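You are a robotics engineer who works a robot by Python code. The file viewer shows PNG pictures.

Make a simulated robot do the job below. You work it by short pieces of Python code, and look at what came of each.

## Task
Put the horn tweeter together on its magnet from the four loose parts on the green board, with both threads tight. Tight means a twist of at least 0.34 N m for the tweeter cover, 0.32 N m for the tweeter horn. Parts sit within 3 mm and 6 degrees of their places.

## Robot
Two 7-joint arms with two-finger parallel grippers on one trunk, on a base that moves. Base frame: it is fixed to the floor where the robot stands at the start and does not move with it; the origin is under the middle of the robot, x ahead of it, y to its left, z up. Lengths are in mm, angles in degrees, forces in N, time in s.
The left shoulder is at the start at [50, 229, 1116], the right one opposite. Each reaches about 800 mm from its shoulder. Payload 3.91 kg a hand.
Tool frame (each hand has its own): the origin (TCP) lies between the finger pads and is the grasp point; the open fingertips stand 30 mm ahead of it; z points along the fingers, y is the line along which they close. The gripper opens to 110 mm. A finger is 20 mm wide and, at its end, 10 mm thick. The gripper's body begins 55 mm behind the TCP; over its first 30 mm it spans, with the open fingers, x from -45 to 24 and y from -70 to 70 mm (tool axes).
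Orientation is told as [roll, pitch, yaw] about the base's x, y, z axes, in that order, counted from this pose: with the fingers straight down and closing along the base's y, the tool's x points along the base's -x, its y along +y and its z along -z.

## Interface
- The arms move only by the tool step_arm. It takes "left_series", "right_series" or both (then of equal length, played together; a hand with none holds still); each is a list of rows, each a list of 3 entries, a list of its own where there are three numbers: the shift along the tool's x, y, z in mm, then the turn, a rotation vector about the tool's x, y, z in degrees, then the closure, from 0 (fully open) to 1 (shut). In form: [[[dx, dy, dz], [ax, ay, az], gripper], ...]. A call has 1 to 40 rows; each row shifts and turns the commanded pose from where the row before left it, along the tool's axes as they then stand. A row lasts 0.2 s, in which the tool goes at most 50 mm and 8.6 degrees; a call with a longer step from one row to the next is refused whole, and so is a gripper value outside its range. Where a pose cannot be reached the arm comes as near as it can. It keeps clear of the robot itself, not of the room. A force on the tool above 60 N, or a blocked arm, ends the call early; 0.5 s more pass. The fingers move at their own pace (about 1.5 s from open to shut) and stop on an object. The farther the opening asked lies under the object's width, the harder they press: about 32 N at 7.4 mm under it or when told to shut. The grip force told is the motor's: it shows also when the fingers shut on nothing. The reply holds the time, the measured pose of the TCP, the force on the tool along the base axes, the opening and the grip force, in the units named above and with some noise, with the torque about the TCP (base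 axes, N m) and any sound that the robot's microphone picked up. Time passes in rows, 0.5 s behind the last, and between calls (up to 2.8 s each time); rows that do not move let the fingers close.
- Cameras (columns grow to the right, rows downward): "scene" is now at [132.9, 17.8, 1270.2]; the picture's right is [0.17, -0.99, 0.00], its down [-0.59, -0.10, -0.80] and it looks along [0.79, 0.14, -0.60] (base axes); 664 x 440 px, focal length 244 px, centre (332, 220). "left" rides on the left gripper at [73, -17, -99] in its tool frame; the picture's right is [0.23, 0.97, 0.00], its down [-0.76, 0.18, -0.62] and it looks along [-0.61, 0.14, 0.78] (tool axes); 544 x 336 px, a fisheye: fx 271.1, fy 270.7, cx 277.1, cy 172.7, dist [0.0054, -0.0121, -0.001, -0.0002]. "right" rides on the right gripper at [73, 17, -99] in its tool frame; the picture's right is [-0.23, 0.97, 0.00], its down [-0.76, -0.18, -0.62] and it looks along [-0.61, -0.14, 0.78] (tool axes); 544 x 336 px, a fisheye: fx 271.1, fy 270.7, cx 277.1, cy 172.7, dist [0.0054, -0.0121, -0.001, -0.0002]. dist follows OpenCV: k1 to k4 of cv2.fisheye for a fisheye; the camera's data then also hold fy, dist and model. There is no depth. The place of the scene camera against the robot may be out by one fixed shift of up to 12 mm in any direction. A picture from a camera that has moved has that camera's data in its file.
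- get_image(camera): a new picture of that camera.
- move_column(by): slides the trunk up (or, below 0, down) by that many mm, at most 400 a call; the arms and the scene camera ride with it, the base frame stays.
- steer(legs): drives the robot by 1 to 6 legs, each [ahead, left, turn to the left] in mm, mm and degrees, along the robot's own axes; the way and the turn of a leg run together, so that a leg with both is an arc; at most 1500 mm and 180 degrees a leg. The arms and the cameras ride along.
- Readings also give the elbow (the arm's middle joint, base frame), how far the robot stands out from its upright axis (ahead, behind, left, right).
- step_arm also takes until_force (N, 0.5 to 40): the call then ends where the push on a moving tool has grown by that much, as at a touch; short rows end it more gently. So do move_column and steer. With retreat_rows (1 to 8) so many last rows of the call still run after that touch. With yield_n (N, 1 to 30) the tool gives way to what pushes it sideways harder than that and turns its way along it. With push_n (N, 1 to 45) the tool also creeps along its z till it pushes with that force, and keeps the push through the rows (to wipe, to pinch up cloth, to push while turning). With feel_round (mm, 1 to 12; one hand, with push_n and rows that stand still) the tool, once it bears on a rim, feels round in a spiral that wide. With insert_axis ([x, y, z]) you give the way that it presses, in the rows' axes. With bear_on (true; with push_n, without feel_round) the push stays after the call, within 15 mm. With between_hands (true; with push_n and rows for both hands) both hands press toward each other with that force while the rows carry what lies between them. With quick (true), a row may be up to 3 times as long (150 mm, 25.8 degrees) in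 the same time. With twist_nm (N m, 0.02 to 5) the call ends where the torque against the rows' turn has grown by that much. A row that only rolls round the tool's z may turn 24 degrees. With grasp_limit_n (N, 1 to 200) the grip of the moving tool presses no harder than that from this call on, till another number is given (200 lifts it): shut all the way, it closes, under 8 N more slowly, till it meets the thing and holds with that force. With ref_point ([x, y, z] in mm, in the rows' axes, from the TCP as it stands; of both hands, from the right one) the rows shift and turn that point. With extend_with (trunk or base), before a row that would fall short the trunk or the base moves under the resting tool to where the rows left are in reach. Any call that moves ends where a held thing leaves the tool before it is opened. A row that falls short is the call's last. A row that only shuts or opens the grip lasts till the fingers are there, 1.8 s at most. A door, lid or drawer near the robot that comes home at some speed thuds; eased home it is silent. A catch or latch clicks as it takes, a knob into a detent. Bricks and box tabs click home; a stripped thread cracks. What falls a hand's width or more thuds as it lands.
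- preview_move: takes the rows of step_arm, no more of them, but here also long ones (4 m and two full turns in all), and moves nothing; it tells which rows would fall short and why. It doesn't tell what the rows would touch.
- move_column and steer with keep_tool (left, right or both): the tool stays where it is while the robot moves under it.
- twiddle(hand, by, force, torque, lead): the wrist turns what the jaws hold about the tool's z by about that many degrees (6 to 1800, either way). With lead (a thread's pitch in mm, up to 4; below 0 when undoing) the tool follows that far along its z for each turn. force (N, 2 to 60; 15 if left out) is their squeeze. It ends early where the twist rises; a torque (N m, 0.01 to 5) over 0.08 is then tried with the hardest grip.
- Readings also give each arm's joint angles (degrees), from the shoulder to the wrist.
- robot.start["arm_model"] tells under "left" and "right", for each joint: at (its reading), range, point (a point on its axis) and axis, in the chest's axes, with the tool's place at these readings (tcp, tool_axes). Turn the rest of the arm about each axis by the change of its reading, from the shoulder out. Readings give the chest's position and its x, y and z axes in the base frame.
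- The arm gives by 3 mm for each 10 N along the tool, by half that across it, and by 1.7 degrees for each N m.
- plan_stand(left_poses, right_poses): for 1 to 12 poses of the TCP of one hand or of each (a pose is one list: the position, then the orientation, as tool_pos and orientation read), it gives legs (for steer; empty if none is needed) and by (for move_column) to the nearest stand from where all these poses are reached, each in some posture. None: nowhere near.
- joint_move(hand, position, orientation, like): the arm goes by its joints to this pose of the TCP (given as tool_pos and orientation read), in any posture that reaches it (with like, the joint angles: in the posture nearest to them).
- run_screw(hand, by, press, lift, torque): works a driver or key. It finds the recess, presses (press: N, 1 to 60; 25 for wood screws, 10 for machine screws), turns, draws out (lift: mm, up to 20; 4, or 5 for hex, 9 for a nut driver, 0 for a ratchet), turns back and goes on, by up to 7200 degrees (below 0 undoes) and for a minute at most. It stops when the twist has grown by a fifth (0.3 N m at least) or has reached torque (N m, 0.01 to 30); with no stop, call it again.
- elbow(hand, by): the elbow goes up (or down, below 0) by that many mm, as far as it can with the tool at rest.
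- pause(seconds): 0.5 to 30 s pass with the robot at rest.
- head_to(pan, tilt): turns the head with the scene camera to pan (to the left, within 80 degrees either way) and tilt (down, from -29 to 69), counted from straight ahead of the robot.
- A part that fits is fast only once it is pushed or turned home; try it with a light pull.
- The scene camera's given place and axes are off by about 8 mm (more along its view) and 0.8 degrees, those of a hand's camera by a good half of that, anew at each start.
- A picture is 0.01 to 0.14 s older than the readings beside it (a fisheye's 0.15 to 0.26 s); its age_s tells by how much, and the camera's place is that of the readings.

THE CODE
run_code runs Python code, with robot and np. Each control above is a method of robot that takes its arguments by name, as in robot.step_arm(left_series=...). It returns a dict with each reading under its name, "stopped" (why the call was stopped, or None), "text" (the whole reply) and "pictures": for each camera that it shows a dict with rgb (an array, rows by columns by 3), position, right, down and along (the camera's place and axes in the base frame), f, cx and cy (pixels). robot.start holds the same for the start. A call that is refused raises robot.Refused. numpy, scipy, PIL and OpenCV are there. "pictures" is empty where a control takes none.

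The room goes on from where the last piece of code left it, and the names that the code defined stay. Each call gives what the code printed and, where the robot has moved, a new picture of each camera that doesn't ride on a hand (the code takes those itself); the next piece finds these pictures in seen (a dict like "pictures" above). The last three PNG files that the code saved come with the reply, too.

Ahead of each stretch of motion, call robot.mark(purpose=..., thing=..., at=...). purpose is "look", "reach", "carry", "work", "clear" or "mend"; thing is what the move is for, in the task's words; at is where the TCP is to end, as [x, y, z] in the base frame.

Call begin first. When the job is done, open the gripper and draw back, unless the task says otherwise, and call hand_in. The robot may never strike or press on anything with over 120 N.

Request:
begin()

```text
The code runs in /workdir/runs/start0.
t: 0.0
left_tool_pos: [371.2, 188.8, 1111.8]
left_orientation: [-0.1, 0.0, 0.0]
left_force: [-0.9, 0.4, -0.9]
left_ft_torque: [-0.04, 0.0, 0.02]
left_grip_width: 109.9
left_grasp_force: 0.1
left_joint angles: [101.0, 45.7, -66.7, 112.1, -69.5, 115.2, -107.4]
left_elbow: [274.9, 436.2, 1167.1]
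right_tool_pos: [344.7, -74.5, 1079.4]
right_orientation: [0.0, 0.0, 0.1]
right_force: [0.2, 0.0, -0.1]
right_ft_torque: [-0.01, -0.03, 0.0]
right_grip_width: 110.1
right_grasp_force: 0.1
right_joint angles: [92.3, 25.5, -62.1, 114.2, -75.2, 115.2, -87.4]
right_elbow: [336.1, -349.4, 1137.4]
trunk travel left (down, up): [-336.0, 167.0]
robot x, y, heading: [3.0, 0.8, -0.0]
stands out: [417.0, 295.0, 506.0, 413.0]
chest position: [-0.7, -0.5, 1116.2]
chest axes: [[1.0, 0.0, 0.0], [0.0, 1.0, 0.0], [0.0, 0.0, 1.0]]
head pan, tilt: [9.8, 36.8]
at 0 s; pictures: scene
```

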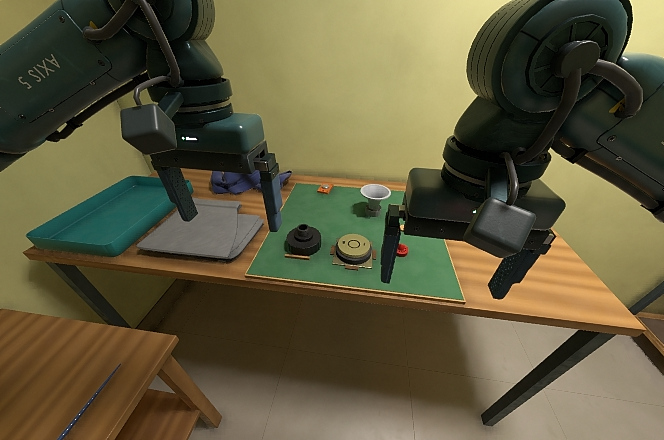

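```python
import numpy as np, cv2
from PIL import Image
print(robot.start.keys())
print(robot.start['arm_model'])
def save(p,name,scale=1,crop=None):
    im=Image.fromarray(p['rgb'])
    if crop: im=im.crop(crop)
    if scale!=1: im=im.resize((int(im.width*scale),int(im.height*scale)),Image.BICUBIC)
    im.save(name)
s=robot.get_image(camera='scene'); print(s['text'])
S0=s['pictures']['scene']; print({k:v for k,v in S0.items() if k!='rgb'})
L0=robot.get_image(camera='left')['pictures']['left']; print({k:v for k,v in L0.items() if k!='rgb'})
R0=robot.get_image(camera='right')['pictures']['right']; print({k:v for k,v in R0.items() if k!='rgb'})
save(S0,'s.png',5,(235,160,475,320)); save(L0,'l.png',2); save(R0,'r.png',2)
```

```text
dict_keys(['stopped', 'text', 't', 'left_tool_pos', 'left_orientation', 'left_force', 'left_ft_torque', 'left_grip_width', 'left_grasp_force', 'left_joint angles', 'left_elbow', 'right_tool_pos', 'right_orientation', 'right_force', 'right_ft_torque', 'right_grip_width', 'right_grasp_force', 'right_joint angles', 'right_elbow', 'trunk travel left (down, up)', 'robot x, y, heading', 'stands out', 'chest position', 'chest axes', 'head pan, tilt', 'pictures', 'arm_model'])
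{'left': {'at': [101.0, 45.74, -66.73, 112.13, -69.5, 115.16, -107.36], 'range': [[-66.0, 170.0], [-23.0, 147.0], [-147.0, 147.0], [2.0, 144.0], [-164.0, 164.0], [-115.0, 115.0], [-172.0, 172.0]], 'point': [[50.0, 164.6, 0.0], [50.0, 229.0, 0.0], [113.7, 295.6, 12.4], [273.8, 438.2, 51.6], [316.7, 363.7, 98.7], [371.9, 187.5, 185.5], [371.9, 187.5, 130.5]], 'axis': [[0.0, -1.0, 0.0], [-0.1908, 0.0, 0.9816], [-0.6851, -0.7162, -0.1332], [0.453, -0.2757, -0.8478], [-0.2704, 0.8637, -0.4253], [0.9544, 0.2986, -0.0002], [0.0002, 0.0002, 1.0]], 'slides': [False, False, False, False, False, False, False], 'tcp': [371.8, 187.5, -4.5], 'tool_axes': [[-1.0, -0.0003, 0.0002], [-0.0003, 1.0, -0.0002], [-0.0002, -0.0002, -1.0]]}, 'right': {'at': [92.31, 25.46, -62.1, 114.24, -75.15, 115.16, -87.37], 'range': [[-66.0, 170.0], [-23.0, 147.0], [-147.0, 147.0], [2.0, 144.0], [-164.0, 164.0], [-115.0, 115.0], [-172.0, 172.0]], 'point': [[50.0, -164.6, 0.0], [50.0, -229.0, 0.0], [133.9, -269.0, 3.4], [336.9, -346.3, 21.0], [352.3, -260.8, 66.4], [343.9, -76.4, 153.2], [343.8, -76.4, 98.2]], 'axis': [[0.0, -1.0, 0.0], [0.0404, 0.0, -0.9992], [0.9022, -0.4299, 0.0365], [-0.2367, -0.4225, 0.8749], [-0.0415, 0.9041, 0.4253], [-0.9989, -0.046, 0.0005], [-0.0005, 0.0001, -1.0]], 'slides': [False, False, False, False, False, False, False], 'tcp': [343.8, -76.3, -36.8], 'tool_axes': [[-1.0, -0.0001, 0.0005], [-0.0001, 1.0, 0.0001], [-0.0005, 0.0001, -1.0]]}}
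taken
{'position': array([ 132.9,   17.8, 1270.2]), 'right': array([ 0.1695, -0.9855,  0.    ]), 'down': array([-0.5906, -0.1015, -0.8006]), 'along': array([ 0.789 ,  0.1357, -0.5992]), 'f': 244.2, 'cx': 332.0, 'cy': 220.0, 'age_s': 0.02}
{'position': array([ 297.8,  170.9, 1210.7]), 'right': array([-0.2277,  0.9737, -0.0019]), 'down': array([0.7614, 0.1793, 0.6229]), 'along': array([ 0.6069,  0.1404, -0.7823]), 'f': 271.1, 'cx': 277.1, 'cy': 172.7, 'fy': 270.7, 'dist': array([ 0.0054, -0.0121, -0.001 , -0.0002]), 'model': 'fisheye', 'age_s': 0.17}
{'position': array([ 270.8,  -59.1, 1178.8]), 'right': array([2.286e-01, 9.735e-01, 3.000e-04]), 'down': array([ 0.7613, -0.179 ,  0.6232]), 'along': array([ 0.6068, -0.1422, -0.7821]), 'f': 271.1, 'cx': 277.1, 'cy': 172.7, 'fy': 270.7, 'dist': array([ 0.0054, -0.0121, -0.001 , -0.0002]), 'model': 'fisheye', 'age_s': 0.218}
at 0 s; pictures: s.png, l.png, r.png
```

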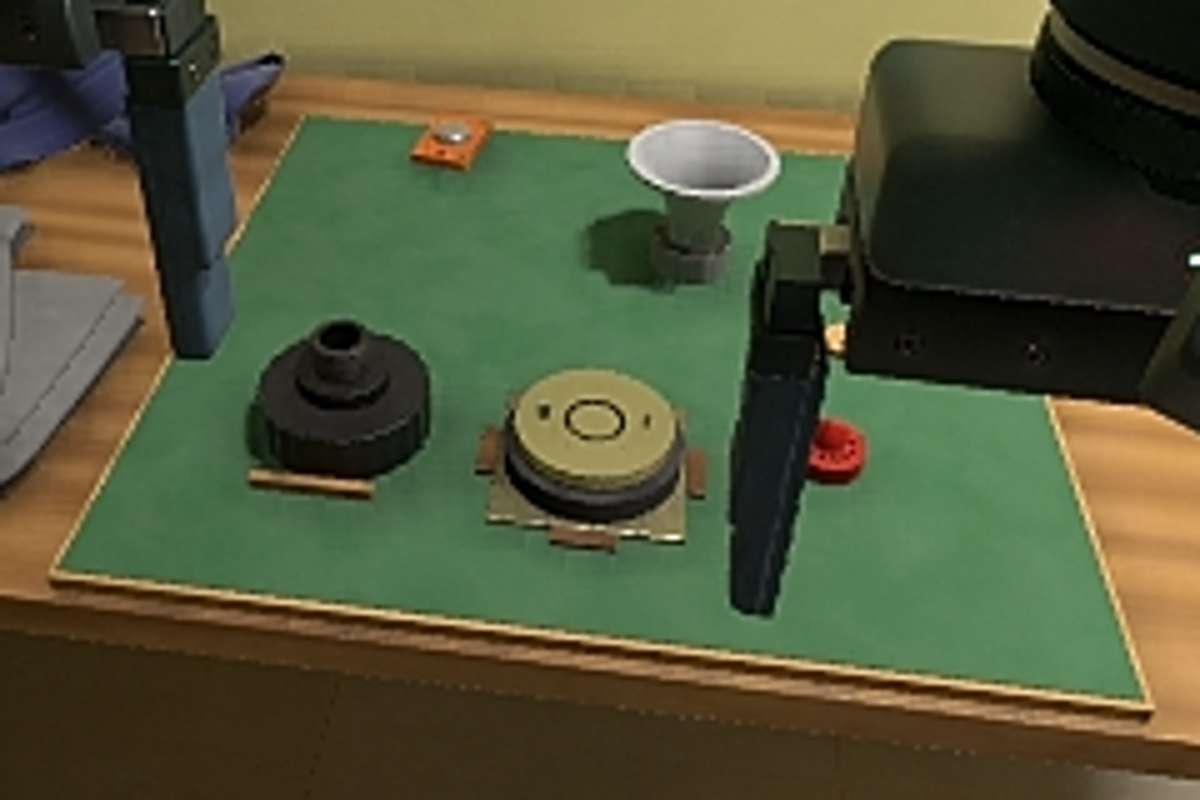

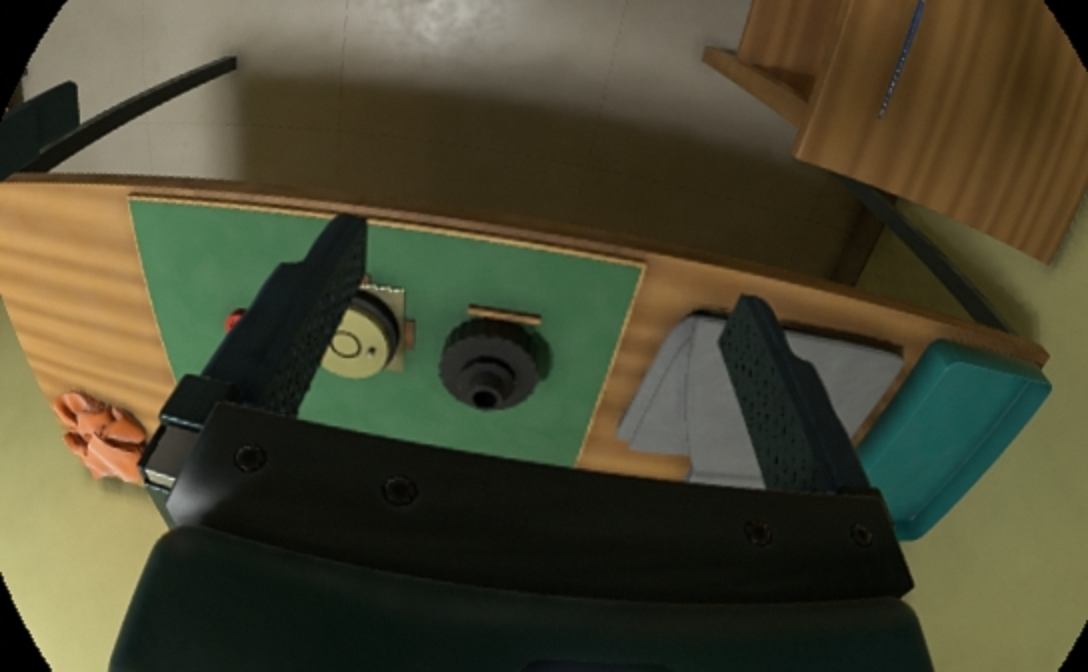

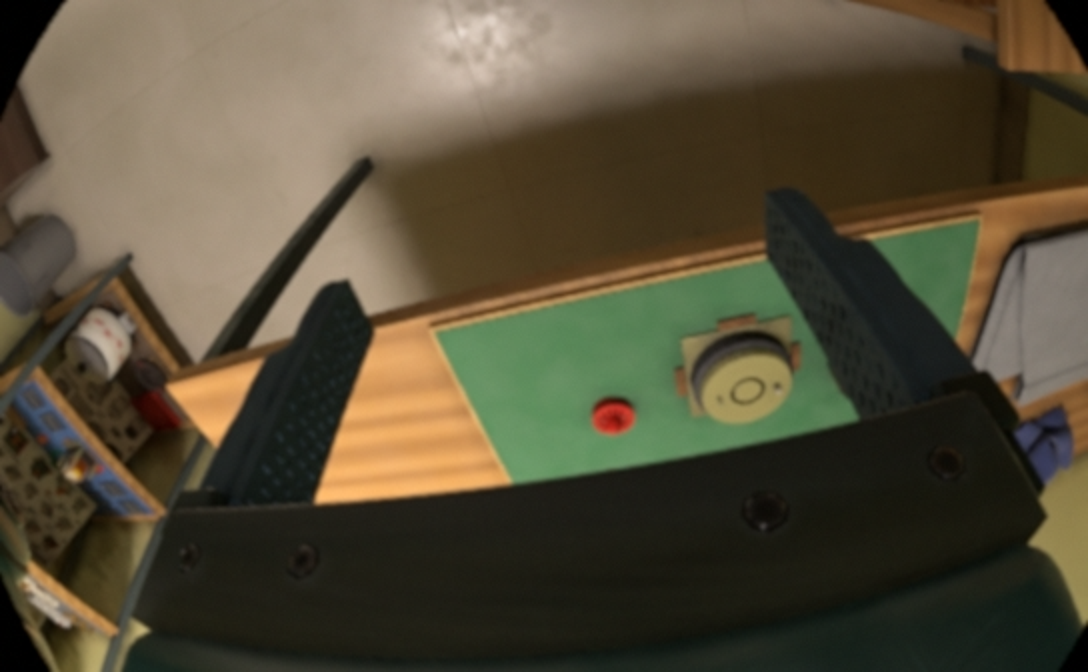

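```python
def grab(cam,n=6):
    ps=[robot.get_image(camera=cam)['pictures'][cam] for _ in range(n)]
    p=dict(ps[-1]); p['rgb']=np.clip(np.mean([q['rgb'].astype(float) for q in ps],0)+.5,0,255).astype(np.uint8)
    for k in ('position','right','down','along'): p[k]=np.mean([q[k] for q in ps],0)
    return p
def ray(p,u,v):
    if p.get('model')=='fisheye':
        K=np.array([[p['f'],0,p['cx']],[0,p['fy'],p['cy']],[0,0,1.]])
        x,y=cv2.fisheye.undistortPoints(np.array([[[u,v]]],float),K,np.array(p['dist'],float))[0,0]
    else: x,y=(u-p['cx'])/p['f'],(v-p['cy'])/p['f']
    d=p['right']*x+p['down']*y+p['along']; return d/np.linalg.norm(d)
def proj(p,P):
    P=np.atleast_2d(np.array(P,float))-p['position']
    c=np.stack([P@p['right'],P@p['down'],P@p['along']],1)
    if p.get('model')=='fisheye':
        r=np.hypot(c[:,0],c[:,1]); th=np.arctan2(r,c[:,2]); k=p['dist']
        td=th*(1+k[0]*th**2+k[1]*th**4+k[2]*th**6+k[3]*th**8)
        return np.stack([p['cx']+p['f']*td*c[:,0]/np.maximum(r,1e-9),p['cy']+p['fy']*td*c[:,1]/np.maximum(r,1e-9)],1)
    return np.stack([p['cx']+p['f']*c[:,0]/c[:,2],p['cy']+p['f']*c[:,1]/c[:,2]],1)
def onz(p,u,v,z):
    d=ray(p,u,v); return p['position']+d*(z-p['position'][2])/d[2]
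def tri(obs):
    A=np.zeros((3,3));b=np.zeros(3)
    for p,u,v in obs:
        d=ray(p,u,v);M=np.eye(3)-np.outer(d,d);A+=M;b+=M@p['position']
    X=np.linalg.solve(A,b)
    return X,[float(np.linalg.norm(np.cross(X-p['position'],ray(p,u,v)))) for p,u,v in obs]
from PIL import ImageDraw
def zoom(p,name,box,sc,gamma=1.0,curves=(),pts=(),tick=10):
    a=(255*(p['rgb']/255.)**gamma).astype(np.uint8)
    im=Image.fromarray(a).crop(box); im=im.resize((im.width*sc,im.height*sc),Image.BICUBIC)
    d=ImageDraw.Draw(im)
    f=lambda u,v:((u+.5-box[0])*sc,(v+.5-box[1])*sc)
    for u in range((box[0]//tick+1)*tick,box[2],tick):
        x,_=f(u,0); d.line([x,0,x,6],fill=(255,255,0)); d.text((x+2,6),str(u),fill=(255,255,0))
    for v in range((box[1]//tick+1)*tick,box[3],tick):
        _,y=f(0,v); d.line([0,y,6,y],fill=(255,255,0)); d.text((8,y-5),str(v),fill=(255,255,0))
    cols=[(255,0,255),(0,255,255),(255,255,0),(255,80,0),(255,255,255)]
    for i,c in enumerate(curves):
        for u,v in proj(p,c):
            x,y=f(u,v); d.ellipse([x-1,y-1,x+1,y+1],fill=cols[i%5])
    for u,v in pts:
        x,y=f(u,v); d.line([x-4,y,x+4,y],fill=(255,0,0)); d.line([x,y-4,x,y+4],fill=(255,0,0))
    if name: im.save(name)
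    return im
def circ(c,r,n=48):
    t=np.linspace(0,2*np.pi,n,endpoint=False); return np.stack([c[0]+r*np.cos(t),c[1]+r*np.sin(t),np.full(n,c[2])],1)
S0=grab('scene',8);L0=grab('left');R0=grab('right')
zoom(S0,'s.png',(275,215,420,280),9,0.7)
zoom(S0,'l.png',(305,172,410,232),12,0.8)
a=zoom(L0,None,(150,130,290,215),7,0.7); b=zoom(R0,None,(280,145,420,230),7,0.7)
im=Image.new('RGB',(a.width,a.height*2)); im.paste(a,(0,0)); im.paste(b,(0,a.height)); im.save('r.png')
```

```text
at 0 s; pictures: s.png, l.png, r.png
```

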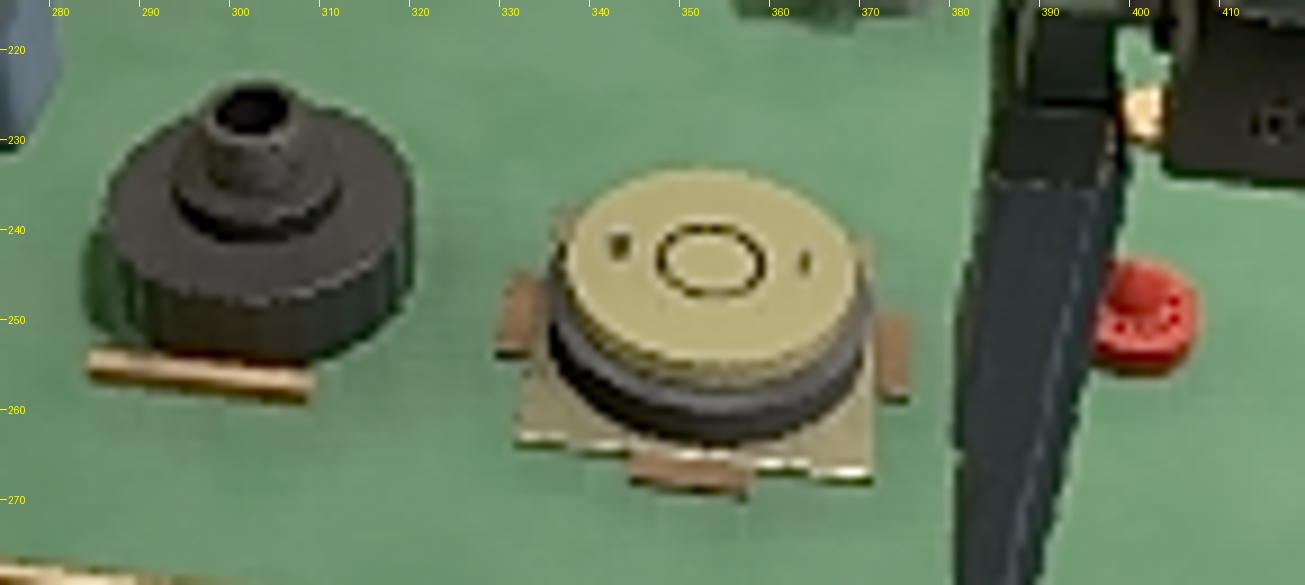

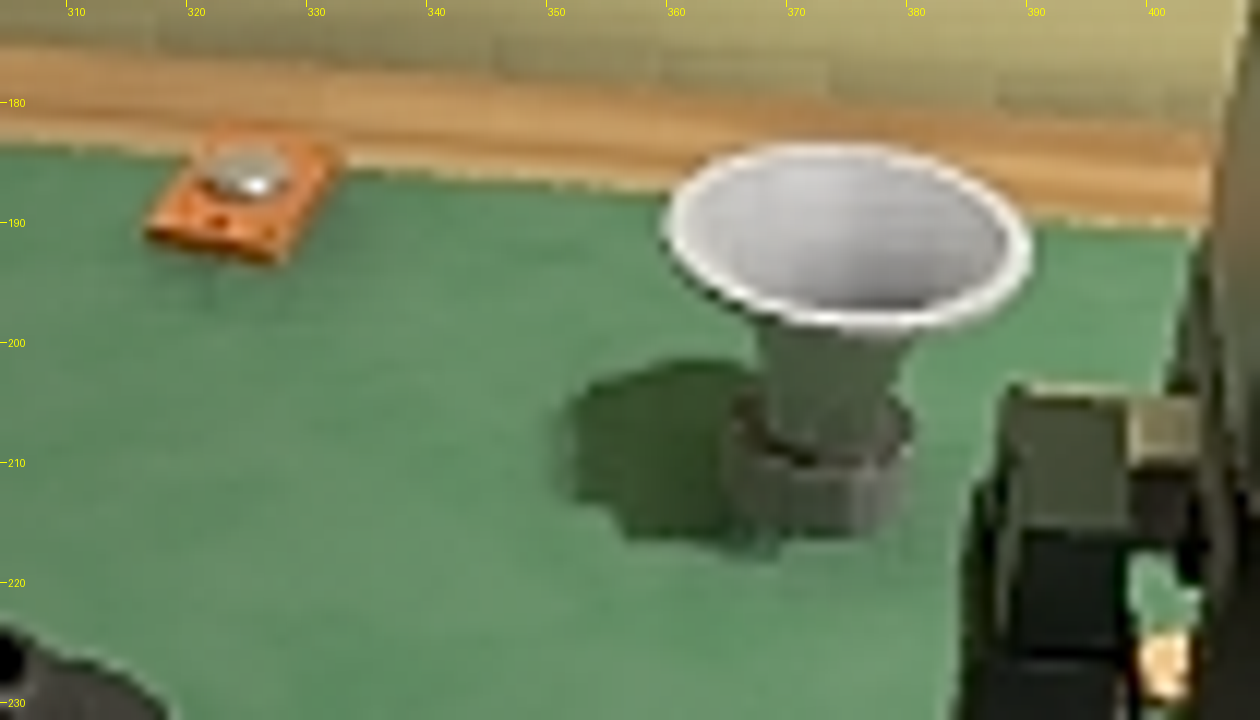

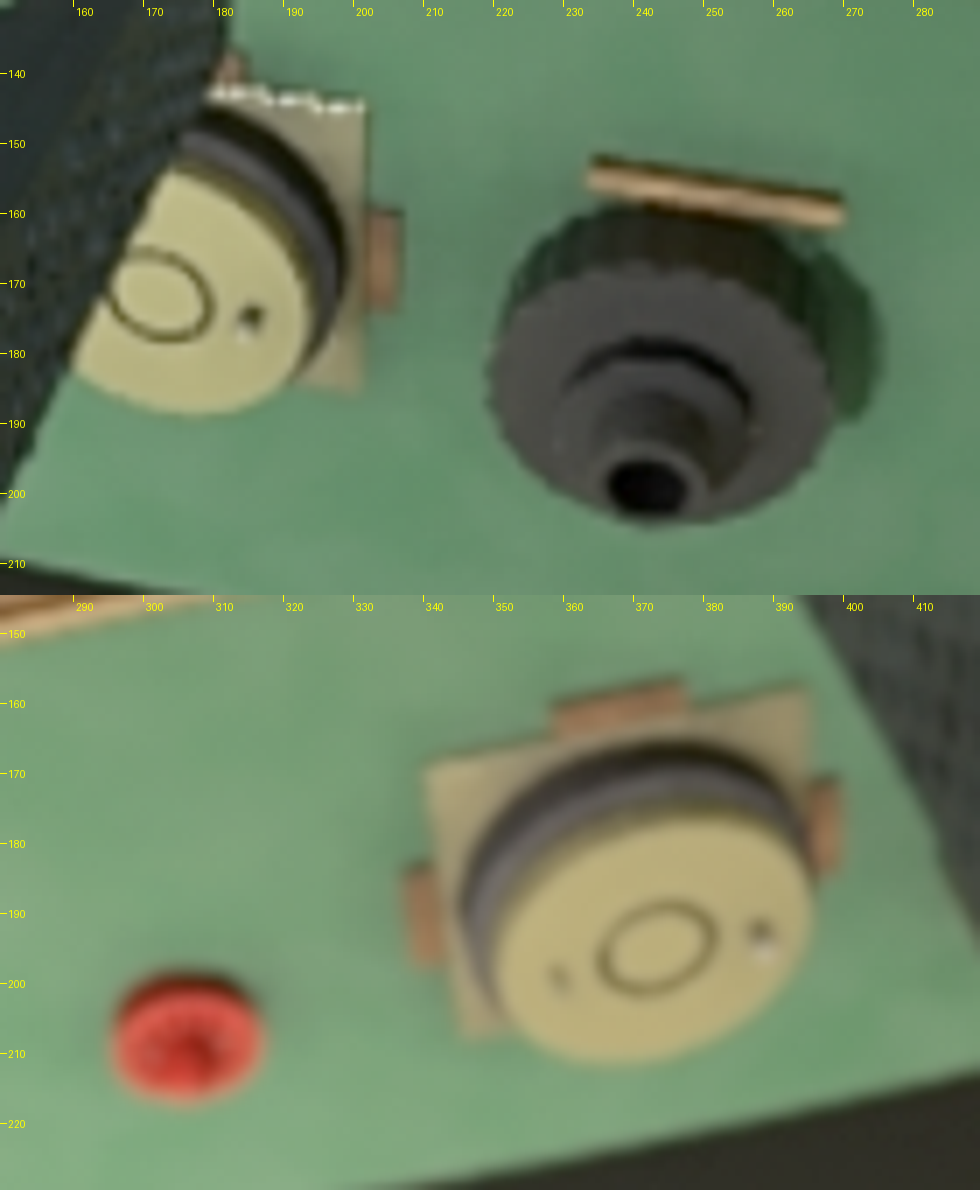

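```python
np.set_printoptions(precision=2,suppress=True)
T={'mag':[(S0,353.5,243.5),(L0,172.3,171.6),(R0,373.4,195.0)],
'bigpin':[(S0,343.3,242),(L0,185.4,174.8),(R0,388.2,192.8)],
'smallpin':[(S0,363.8,243.9),(R0,359.5,199)],
'board nl':[(S0,245,274.5),(L0,322,132),(R0,490,107)],
'board nr':[(S0,464.5,301),(L0,64,98),(R0,215,164)],
'plate nl':[(S0,331.7,263.2),(L0,201.7,144.7),(R0,394.6,157.7)],
'plate nr':[(S0,371.4,267.2),(R0,340,169)],
'covertop':[(S0,302.5,226.8),(L0,242,199)],
'plug':[(S0,401.5,249),(R0,306.3,208.8)]}
for k,o in T.items():
    print(k,*tri(o))
    if len(o)==3: print('    LR',*tri(o[1:]))
```

```text
mag [647.16  42.98 812.76] [6.1735501602103415, 3.345119914320274, 2.984299835709743]
    LR [646.98  42.26 817.24] [0.12603778314980787, 0.12603778314973926]
bigpin [644.1   71.59 817.5 ] [6.674630239958822, 3.791286435339422, 3.084711717065594]
    LR [643.78  70.8  822.54] [0.338770033488277, 0.33877003348811213]
smallpin [665.24  16.86 797.17] [4.395358036034279, 4.395358036034135]
board nl [510.82 306.93 786.09] [5.360678048807198, 5.723808613821668, 1.6439619257775568]
    LR [509.38 302.39 794.  ] [2.737387666960588, 2.737387666960615]
board nr [ 547.   -246.43  757.22] [8.035654906508476, 5.2766996471674785, 3.2519811989456855]
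    LR [ 550.15 -250.5   757.58] [1.63415503261921, 1.6341550326192034]
plate nl [590.66  94.35 783.41] [6.3664321289456804, 4.685450309581562, 1.9327788615631285]
    LR [590.13  92.87 789.05] [1.244623090379938, 1.2446230903799615]
plate nr [622.86 -11.03 747.29] [2.380473139128412, 2.3804731391282954]
covertop [649.37 188.04 848.59] [4.399649530813777, 4.399649530813823]
plug [699.94 -96.06 763.78] [5.21037630265566, 5.210376302655624]
at 0 s; pictures: none, as the robot has not moved
```

```python
a=zoom(S0,None,(235,262,265,287),14,0.8,tick=5); b=zoom(S0,None,(450,290,480,315),14,0.8,tick=5)
c=zoom(L0,None,(305,120,335,145),14,0.8,tick=5); d=zoom(L0,None,(52,86,82,111),14,0.8,tick=5)
e=zoom(R0,None,(475,95,505,120),14,0.8,tick=5); f=zoom(R0,None,(202,152,232,177),14,0.8,tick=5)
def tile(ims,cols,name):
    w=max(i.width for i in ims);h=max(i.height for i in ims);rows=-(-len(ims)//cols)
    im=Image.new('RGB',(w*cols,h*rows))
    for k,i in enumerate(ims): im.paste(i,((k%cols)*w,(k//cols)*h))
    im.save(name)
tile([a,c,e,b,d,f],3,'s.png')
zoom(L0,'l.png',(60,90,480,290),3,0.45,tick=20)
zoom(R0,'r.png',(60,80,530,290),3,0.45,tick=20)
for n,(u,v,z) in dict(dia=(324.5,187,785),horn=(372.3,212.5,778),horntop=(375,191,860),mag=(353.5,243.5,805),wood=(401,227,785)).items(): print(n,onz(S0,u,v,z))
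```

```text
dia [986.28 195.36 785.  ]
horn [848.24  -2.6  778.  ]
horntop [856.25  -3.18 860.  ]
mag [646.84  44.74 805.  ]
wood [772.37 -95.8  785.  ]
at 0 s; pictures: s.png, l.png, r.png
```

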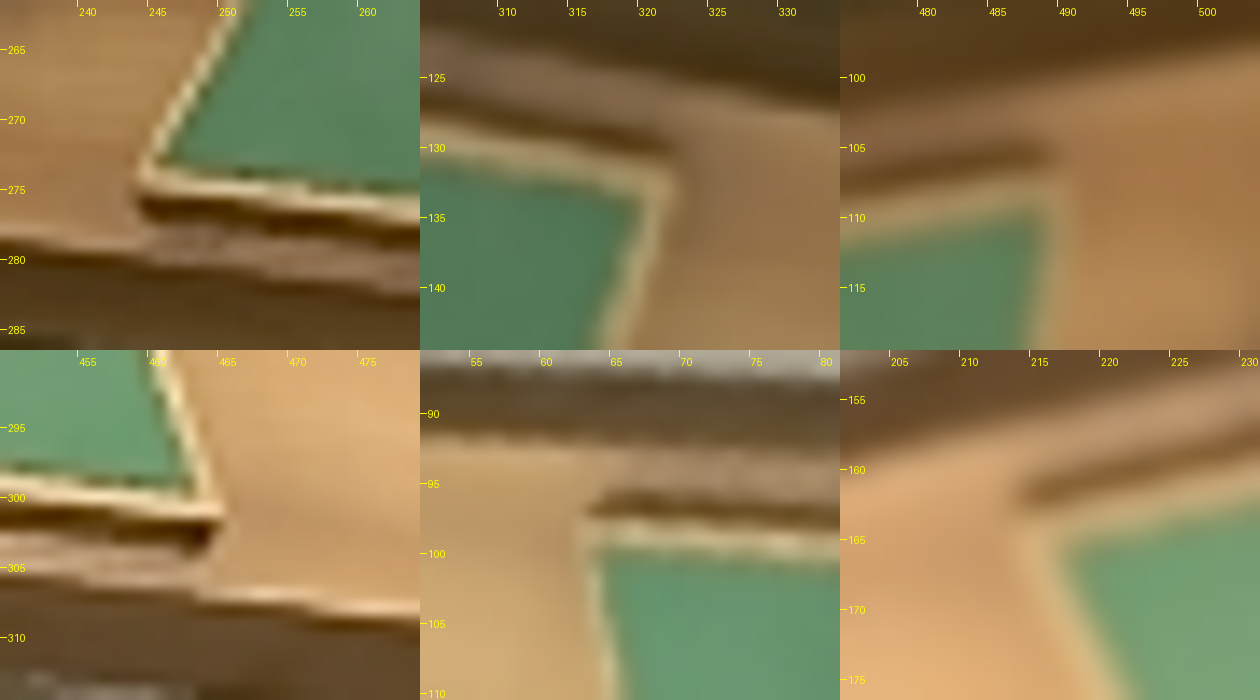

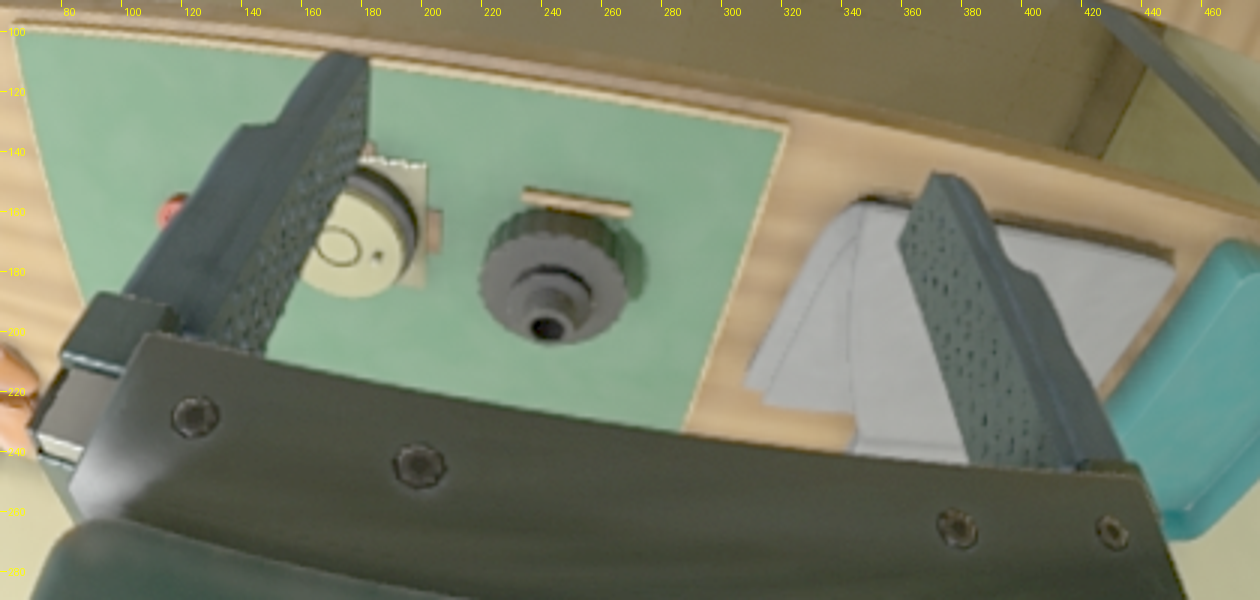

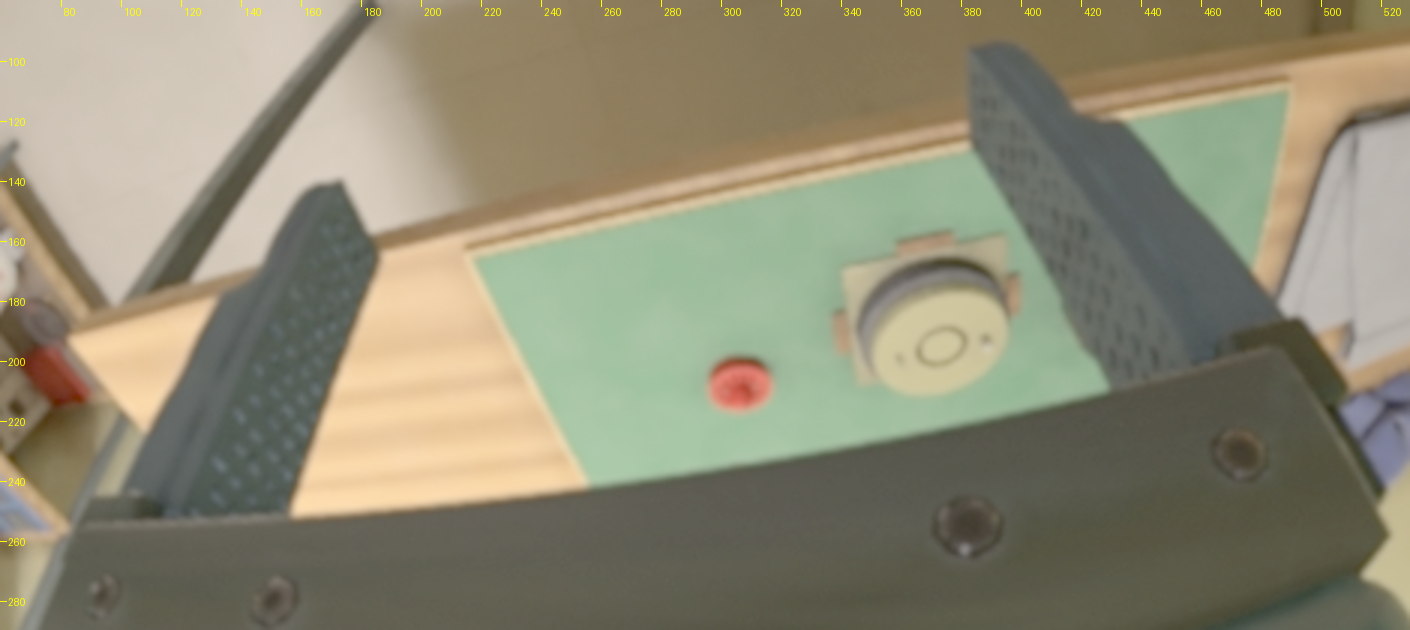

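```python
from scipy.optimize import least_squares
from scipy.spatial.transform import Rotation as Rot
def corr(p,e):
    # e: shift (camera axes, mm), rotation (camera axes, deg)
    Rc=np.stack([p['right'],p['down'],p['along']],1)
    q=dict(p); q['position']=p['position']+Rc@np.array(e[:3]); R2=Rc@Rot.from_rotvec(np.radians(e[3:6])).as_matrix()
    q['right'],q['down'],q['along']=R2.T; return q
O={'mag':[(0,353.5,243.5),(1,172.3,171.6),(2,373.4,195.0)],
'bigpin':[(0,343.3,242),(1,185.4,174.8),(2,388.2,192.8)],
'smallpin':[(0,363.8,243.9),(2,359.5,199)],
'nl':[(0,245.8,273.0),(1,320,133.9),(2,488.3,109.1)],
'nr':[(0,463.3,299.7),(1,64.5,99.6),(2,217.5,165.5)],
'pnl':[(0,331.7,263.2),(1,201.7,144.7),(2,394.6,157.7)],
'pnr':[(0,371.4,267.2),(2,340,169)],
'covertop':[(0,302.5,226.8),(1,242,199)],
'plug':[(0,401.5,249),(2,306.3,208.8)],
'batl':[(0,284.2,254.4),(1,270,160.4)],'batr':[(0,309.4,256.7),(1,233.2,154.8)]}
names=list(O); P0=[S0,L0,R0]
x0=np.concatenate([np.zeros(18)]+[tri([(P0[i],u,v) for i,u,v in O[k]])[0] for k in names])
def res(x):
    cs=[corr(P0[i],x[6*i:6*i+6]) for i in range(3)]; X=dict(zip(names,x[18:].reshape(-1,3))); r=[]
    for k in names:
        for i,u,v in O[k]: r+=list((proj(cs[i],X[k])[0]-[u,v])/0.4)
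    r+=list(x[:6]/[7,7,10,.5,.5,.5])+list(x[6:12]/[3,3,3,.3,.3,.3])+list(x[12:18]/[3,3,3,.3,.3,.3])
    r+=[(X['nl'][2]-X['nr'][2])/.5,(X['pnl'][2]-X['pnr'][2])/.3,(X['bigpin'][2]-X['smallpin'][2])/.3,(X['batl'][2]-X['batr'][2])/.3]
    return np.array(r)
sol=least_squares(res,x0); print(sol.cost, sol.x[:18].reshape(3,6))
for k,X in zip(names,sol.x[18:].reshape(-1,3)): print(k,X)
ES,EL,ER=sol.x[:18].reshape(3,6)
Sc=corr(S0,ES); zb=sol.x[18:].reshape(-1,3)[3][2]
for n,(u,v,z) in dict(dia=(324.5,187,zb+8),d1=(316.5,190.5,zb+8),d2=(328,193,zb+8),d3=(333,184,zb+8),d4=(322,182,zb+8),horn=(372.3,212.5,zb),fl=(296,183.3,zb),wood=(401,227,zb+5)).items(): print(n,onz(Sc,u,v,z))
```

```text
8.909125522487376 [[ 3.16 -3.64  2.17  0.28  0.16 -0.67]
 [ 1.08 -1.04 -5.97  0.13 -0.15  0.1 ]
 [ 1.35  0.21  5.84  0.04 -0.11  0.06]]
mag [643.38  39.81 819.12]
bigpin [641.44  68.16 822.83]
smallpin [643.31  11.61 822.83]
nl [519.63 303.94 782.04]
nr [ 537.2  -233.58  781.99]
pnl [588.32  90.41 789.21]
pnr [591.74 -15.37 789.21]
covertop [650.58 184.82 851.03]
plug [651.44 -90.86 815.09]
batl [592.28 224.58 793.75]
batr [595.44 153.66 793.76]
dia [993.92 192.31 790.04]
d1 [959.93 217.7  790.04]
d2 [949.52 169.43 790.04]
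d3 [1025.72  162.88  790.04]
d4 [1034.08  211.13  790.04]
horn [859.76  -6.65 782.04]
fl [1016.28  319.32  782.04]
wood [ 787.2  -101.22  787.04]
at 0 s; pictures: none, as the robot has not moved
```

```python
for lp,rp in [([[990,190,815,0,0,0],[990,190,900,0,0,0]],None),
 ([[990,190,815,0,0,0],[990,190,900,0,0,0],[643,40,850,0,0,90],[643,40,850,0,0,-90],[650,185,830,0,0,0],[643,40,950,0,0,0]],[[675,-95,815,0,0,0],[643,40,860,0,0,0],[860,-7,870,0,0,0],[643,40,1000,0,0,0]]),
 ([[643,40,850,0,0,90],[643,40,850,0,0,-90],[650,185,830,0,0,0],[643,40,950,0,0,0]],[[675,-95,815,0,0,0],[643,40,860,0,0,0],[860,-7,870,0,0,0],[643,40,1000,0,0,0]])]:
    kw={'left_poses':lp}
    if rp: kw['right_poses']=rp
    try: print(robot.plan_stand(**kw)['text'])
    except Exception as e: print('ERR',e)
```

```text
legs: [[300.0, 75.0, 0.0], [0.0, 0.0, -60.0]]
by: 0.0
legs: [[375.0, 0.0, 0.0]]
by: 0.0
legs: [[375.0, 75.0, 0.0]]
by: 0.0
at 0 s; pictures: scene
```

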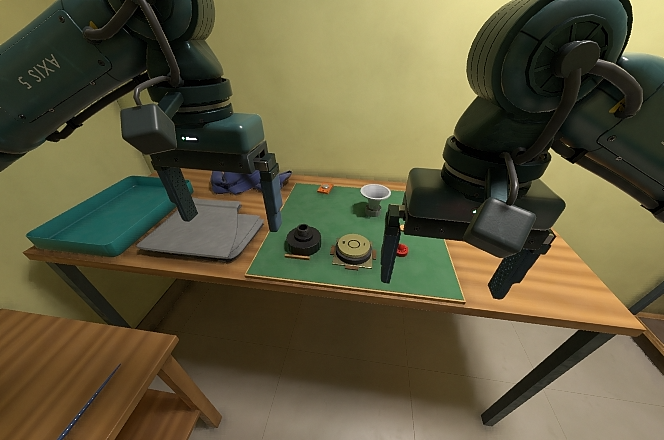

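```python
robot.mark(purpose='look',thing='green board and the way to it',at=[371,189,1112])
r=robot.head_to(pan=5,tilt=62); print(r['text'])
S1=grab('scene',4); print({k:v for k,v in S1.items() if k!='rgb'})
zoom(S1,'s.png',(0,0,664,440),2,0.7,tick=50)
```

```text
t: 1.3
left_tool_pos: [371.3, 188.8, 1111.9]
left_orientation: [-0.1, 0.0, 0.0]
left_force: [-0.5, 1.4, 0.5]
left_ft_torque: [0.0, 0.03, 0.0]
left_grip_width: 109.9
left_grasp_force: 0.0
left_joint angles: [101.0, 45.7, -66.7, 112.1, -69.5, 115.2, -107.4]
left_elbow: [274.9, 436.2, 1167.1]
right_tool_pos: [344.7, -74.5, 1079.4]
right_orientation: [0.0, 0.0, 0.1]
right_force: [-0.2, -0.3, 0.5]
right_ft_torque: [-0.02, 0.02, -0.01]
right_grip_width: 110.1
right_grasp_force: 0.0
right_joint angles: [92.3, 25.5, -62.1, 114.2, -75.2, 115.2, -87.4]
right_elbow: [336.1, -349.4, 1137.4]
trunk travel left (down, up): [-336.0, 167.0]
robot x, y, heading: [3.0, 0.8, -0.0]
stands out: [417.0, 295.0, 506.0, 413.0]
chest position: [-0.7, -0.5, 1116.2]
chest axes: [[1.0, 0.0, 0.0], [0.0, 1.0, 0.0], [0.0, 0.0, 1.0]]
head pan, tilt: [5.1, 62.1]
{'position': array([ 103.8,    6.6, 1229.9]), 'right': array([ 0.09, -1.  ,  0.  ]), 'down': array([-0.88, -0.08, -0.47]), 'along': array([ 0.47,  0.04, -0.88]), 'f': 244.2, 'cx': 332.0, 'cy': 220.0, 'age_s': 0.046}
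at 1 s; pictures: scene, s.png
```

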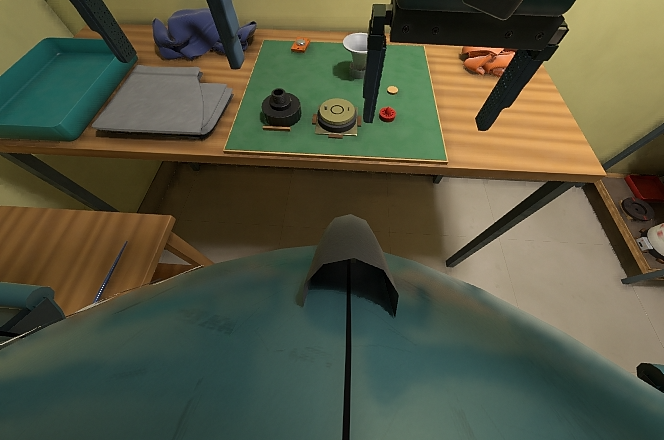

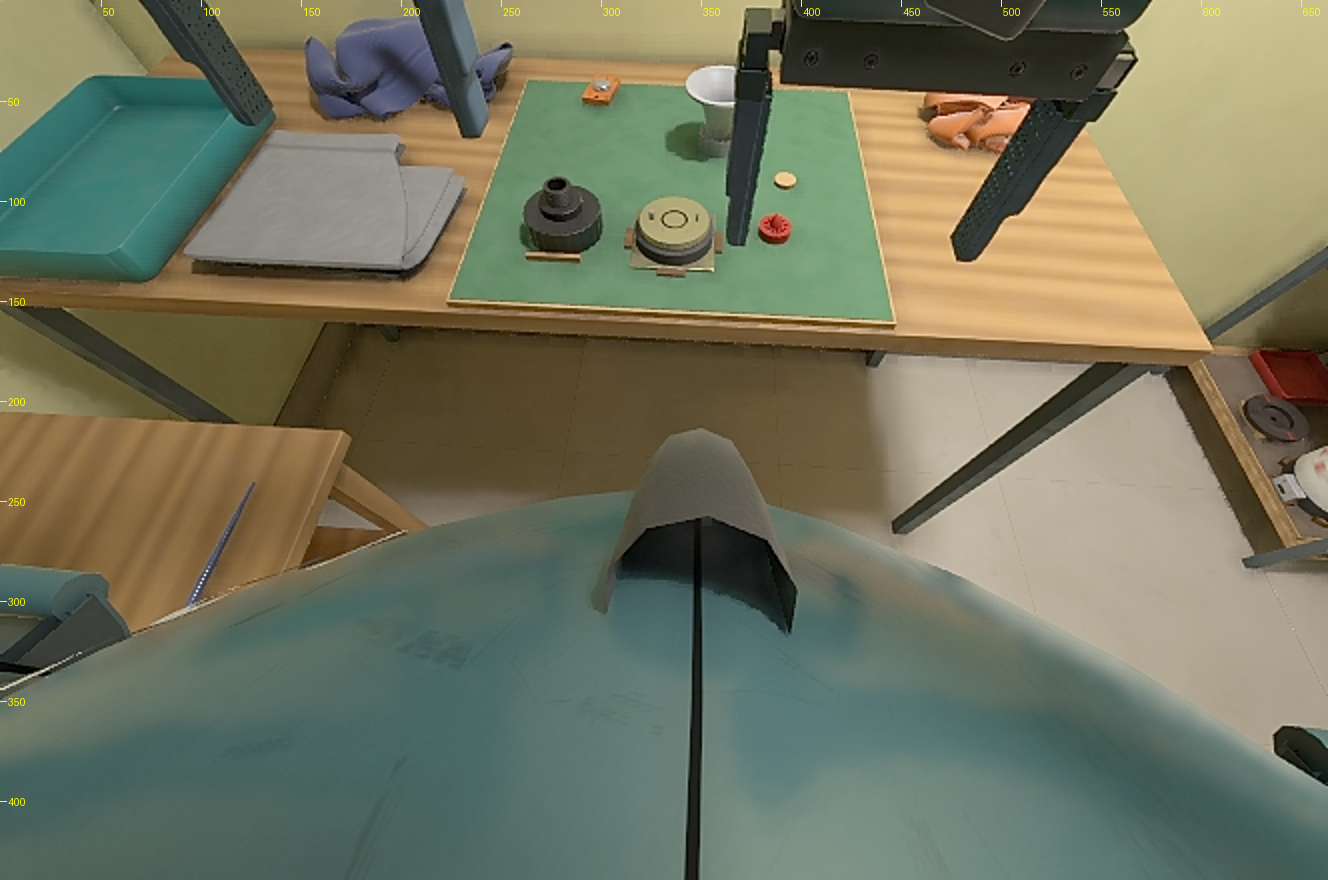

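```python
S1c=corr(S1,ES)
print('side table corner',tri([(Sc,178,337),(S1c,173,215)]))
print('side table foot',onz(Sc,218,424,0),'table foot r',onz(Sc,486,422,0),onz(S1c,449,265,0))
print('table edge',onz(S1c,330,160,772),onz(S1c,225,155,772),onz(S1c,450,166,772))
print('dia',tri([(Sc,324.5,186),(S1c,299.5,42.5)]))
AM=robot.start['arm_model']
def fk(h,q):
    m=AM[h]; R=np.eye(3); t=np.zeros(3); pts=[]
    for i in range(7):
        p=np.array(m['point'][i]); a=np.array(m['axis'][i]); a=a/np.linalg.norm(a)
        pts.append(R@p+t)
        Ri=Rot.from_rotvec(a*np.radians(q[i]-m['at'][i])).as_matrix()
        t=R@(p-Ri@p)+t; R=R@Ri
    return R@np.array(m['tcp'])+t, R@np.array(m['tool_axes']).T, np.array(pts)
R0T=np.diag([-1.,1,-1])
def ori2R(o): return Rot.from_euler('xyz',o,degrees=True).as_matrix()@R0T
def R2ori(R): return Rot.from_matrix(R@R0T.T).as_euler('xyz',degrees=True)
def ik(h,P,o,base,cz=1116.2,q0=None):
    Rb=Rot.from_euler('z',base[2],degrees=True).as_matrix()
    p=Rb.T@(np.array(P,float)-[base[0],base[1],cz]); Rt=Rb.T@ori2R(o)
    rg=np.array(AM[h]['range']); q0=np.clip(np.array(AM[h]['at'] if q0 is None else q0,float),rg[:,0]+1,rg[:,1]-1)
    def f(q):
        t,R,_=fk(h,q); return np.concatenate([t-p,200*Rot.from_matrix(R@Rt.T).as_rotvec(),0.01*(q-q0)])
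    s=least_squares(f,q0,bounds=(rg[:,0],rg[:,1])); return s.x,np.linalg.norm(s.fun[:6]),p,fk(h,s.x)[2][3]
for e in (2,10,20,30,40,144):
    q=list(AM['left']['at']); q[3]=e; pts=fk('left',q)[2]; print(e,np.linalg.norm(pts[5]-pts[1]))
for base in [(360,0,0),(310,20,-15),(290,40,-20),(280,60,-25)]:
    print(base)
    for n,P,o in [('dia',[992,190,815],[0,0,-6]),('dia up',[960,190,900],[0,0,-6]),('mag',[643,40,850],[0,0,-90]),('mag',[643,40,850],[0,0,90]),('cover',[650,185,830],[0,0,0]),('plug',[675,-95,815],[0,0,0]),('horn',[860,-7,880],[0,0,0]),('top',[643,40,1000],[0,0,0])]:
        print('  ',n,*ik('left',P,o,base))
```

```text
side table corner (array([387.28, 453.08, 656.62]), [1.2860762858346473, 1.2860762858345003])
side table foot [359.88 514.79   0.  ] table foot r [ 562.02 -573.71    0.  ] [ 562.48 -575.24    0.  ]
table edge [518.48  45.28 772.  ] [507.44 304.82 772.  ] [ 529.96 -246.05  772.  ]
dia (array([989.02, 192.7 , 796.93]), [1.4257807562786027, 1.425780756278666])
2 610.6323578292674
10 611.1931901289055
20 607.7090633713791
30 599.6011723111404
40 586.931275335525
144 226.75835975461072
(360, 0, 0)
   dia [  78.82   13.42  -88.76   34.97  -95.16   80.3  -164.14] 0.012467426501900759 [ 632.   190.  -301.2] [350.47 281.51 -58.92]
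   dia up [  85.25   24.57  -85.8    58.39  -94.85   89.62 -152.32] 0.00485712499805014 [ 600.   190.  -216.2] [339.38 339.74 -22.53]
   mag [  78.44   23.73  -95.89  126.68 -104.8    87.97 -166.24] 0.002615831106560852 [ 283.    40.  -266.2] [335.49 335.55 -60.48]
   mag [  61.37   23.28  -80.54  126.69 -112.88  103.22    8.53] 0.005434176499191482 [ 283.    40.  -266.2] [ 308.4   333.37 -137.29]
   cover [  67.94   56.66  -89.76  136.71 -111.59   86.42  -99.3 ] 0.0032314414836931045 [ 290.   185.  -286.2] [223.45 477.   -70.16]
   plug [  72.22   -0.97  -94.48   97.29 -108.16   88.28  -80.77] 0.0023688729340006244 [ 315.   -95.  -301.2] [344.39 203.82 -95.99]
   horn [  82.72    8.92  -87.88   74.34  -97.19   88.99 -114.65] 0.0024184534648544133 [ 500.    -7.  -236.2] [356.98 257.29 -38.44]
   top [ 93.1   22.51 -77.03 126.8  -79.11  99.53 -74.47] 0.001811643020778826 [ 283.    40.  -116.2] [343.19 329.69  20.41]
(310, 20, -15)
   dia [  77.68   30.79  -86.57   40.35  -94.67   80.06 -161.36] 0.008986386813429668 [ 614.76  340.72 -301.2 ] [320.45 370.53 -57.82]
   dia up [  84.13   41.1   -84.03   61.61  -94.89   89.74 -150.71] 0.003937030262427681 [ 583.85  332.44 -216.2 ] [295.65 417.78 -23.13]
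   mag [  77.13   38.21  -93.19  128.01 -104.85   87.51 -164.59] 0.0028040090933145016 [ 316.48  105.51 -266.2 ] [299.3  405.05 -58.05]
   mag [  61.84   37.24  -77.41  128.02 -110.74   99.39   11.57] 0.005531566439185605 [ 316.48  105.51 -266.2 ] [ 280.08  401.07 -118.19]
   cover [  68.04   71.11  -90.26  138.17 -110.58   81.45  -96.37] 0.0037285894259674384 [ 285.71  247.38 -286.2 ] [160.63 515.84 -44.67]
   plug [  72.17   13.28  -90.73   98.65 -107.9    87.89  -79.19] 0.002239118391912589 [ 382.33  -16.61 -301.2 ] [341.54 280.76 -94.02]
   horn [  81.91   24.6   -85.71   76.69  -97.36   89.17 -113.14] 0.0018710911512879618 [ 538.25  116.27 -236.2 ] [337.51 339.93 -39.33]
   top [ 91.68  36.93 -75.77 128.13 -79.39 101.08 -72.6 ] 0.0017701456294110295 [ 316.48  105.51 -116.2 ] [309.22 399.77  12.56]
(290, 40, -20)
   dia [  77.42   33.77  -86.06   38.34  -94.09   79.89 -161.42] 0.00962284372073616 [ 608.36  381.05 -301.2 ] [312.68 384.71 -57.17]
   dia up [  83.95   44.46  -83.71   60.34  -94.76   89.62 -150.33] 0.0039917667253933625 [ 578.29  370.11 -216.2 ] [284.15 431.92 -22.58]
   mag [  76.92   41.11  -92.19  126.31 -104.35   87.19 -164.26] 0.0027870798382553003 [ 331.71  120.73 -266.2 ] [290.16 417.78 -56.56]
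   mag [  62.61   40.11  -76.92  126.32 -109.8    97.91   12.42] 0.005516596711811189 [ 331.71  120.73 -266.2 ] [ 273.8   413.81 -110.79]
   cover [  68.37   73.35  -90.34  137.36 -109.89   80.48  -94.3 ] 0.003770022863504357 [ 288.7   259.38 -286.2 ] [150.37 520.29 -39.89]
   plug [  72.53   16.3   -89.75   96.31 -107.19   87.25  -79.61] 0.0021556517593121207 [ 407.95    4.82 -301.2 ] [339.23 296.8  -90.91]
   horn [  81.9    27.63  -85.29   74.46  -97.16   88.97 -113.4 ] 0.0019421462495103226 [ 551.7   150.79 -236.2 ] [331.33 355.09 -38.33]
   top [ 91.28  39.9  -75.7  126.43 -80.09 101.51 -72.35] 0.0017300941513797485 [ 331.71  120.73 -116.2 ] [300.12 412.96  10.57]
(280, 60, -25)
   dia [  76.64   39.7   -85.37   42.25  -94.01   79.75 -158.5 ] 0.007800401275542097 [ 590.35  418.72 -301.2 ] [294.86 411.67 -56.47]
   dia up [  83.34   49.69  -83.11   62.8   -94.65   89.62 -148.14] 0.0035019099185950643 [ 561.35  405.2  -216.2 ] [264.53 452.56 -22.61]
   mag [  76.54   43.94  -91.51  126.19 -104.25   87.02 -162.24] 0.0027767589952205126 [ 337.44  135.28 -266.2 ] [280.49 429.71 -55.68]
   mag [  62.71   42.91  -76.48  126.21 -109.26   96.95   14.74] 0.005606231267098321 [ 337.44  135.28 -266.2 ] [ 265.73  425.83 -105.97]
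   cover [  68.47   76.19  -91.02  138.24 -110.01   79.45  -91.04] 0.003958418125434175 [ 282.51  269.66 -286.2 ] [136.79 525.29 -34.57]
   plug [  72.5    19.4   -88.88   95.65 -106.9    86.96  -78.45] 0.0021467349012708904 [ 423.5    26.46 -301.2 ] [335.36 313.08 -89.52]
   horn [  81.59   31.69  -84.73   75.08  -97.12   88.95 -111.88] 0.0017862509894690513 [ 553.97  184.4  -236.2 ] [321.58 374.92 -38.26]
   top [ 91.11  42.77 -75.57 126.31 -80.2  101.69 -70.34] 0.0017857169957442094 [ 337.44  135.28 -116.2 ] [290.61 425.28   9.71]
at 1 s; pictures: none, as the robot has not moved
```

```python
def pose(r,h): return np.array(r[h+'_tool_pos'],float),ori2R(r[h+'_orientation'])
def row(p0,Ra,p1,Rb,g):
    return [[float(x) for x in Ra.T@(np.array(p1,float)-p0)],[float(x) for x in np.degrees(Rot.from_matrix(Ra.T@Rb).as_rotvec())],float(g)]
last=r
p,R=pose(last,'left')
for z,o in [(780,[0,0,-90]),(780,[0,45,0]),(650,[0,0,-90])]:
    Rt=ori2R(o); rows=[row(p,R,[360,20,z],Rt,0)]; pp=np.array([360.,20,z])
    for x in range(340,0,-20):
        rows.append(row(pp,Rt,[x,20,z],Rt,0)); pp=np.array([x,20,z],float)
    print(z,o,robot.preview_move(left_series=rows)['text'])
```

```text
780 [0, 0, -90] left hand would fall short: row 1, 11, 12, 13, 14, 15, 16, 17, 18 (row 1: joint 7 at its end (1 is at the shoulder); short by 17.0 mm and 4.0 degrees; no clear posture reaches the last pose from here; it does with the base -200.0 mm ahead and 0.0 to the left; with extend_with the robot looks for a place from which the rows are in reach)
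780 [0, 45, 0] left hand would fall short: row 13, 14, 15, 16, 17, 18 (row 13: the arm would meet the robot's body; short by 13.0 mm and 0.0 degrees; no clear posture reaches the last pose from here; it does with the base -141.0 mm ahead and 141.0 to the left; with extend_with the robot looks for a place from which the rows are in reach)
650 [0, 0, -90] left hand would fall short: row 1, 8, 9, 10, 11, 12, 13, 14, 15, 16, 17, 18 (row 1: joint 3, 7 at its end (1 is at the shoulder); short by 7.0 mm and 1.0 degrees; no clear posture reaches the last pose from here; it does with the base -200.0 mm ahead and 0.0 to the left and the trunk moved by -300.0; with extend_with the robot looks for a place from which the rows are in reach)
at 1 s; pictures: scene
```

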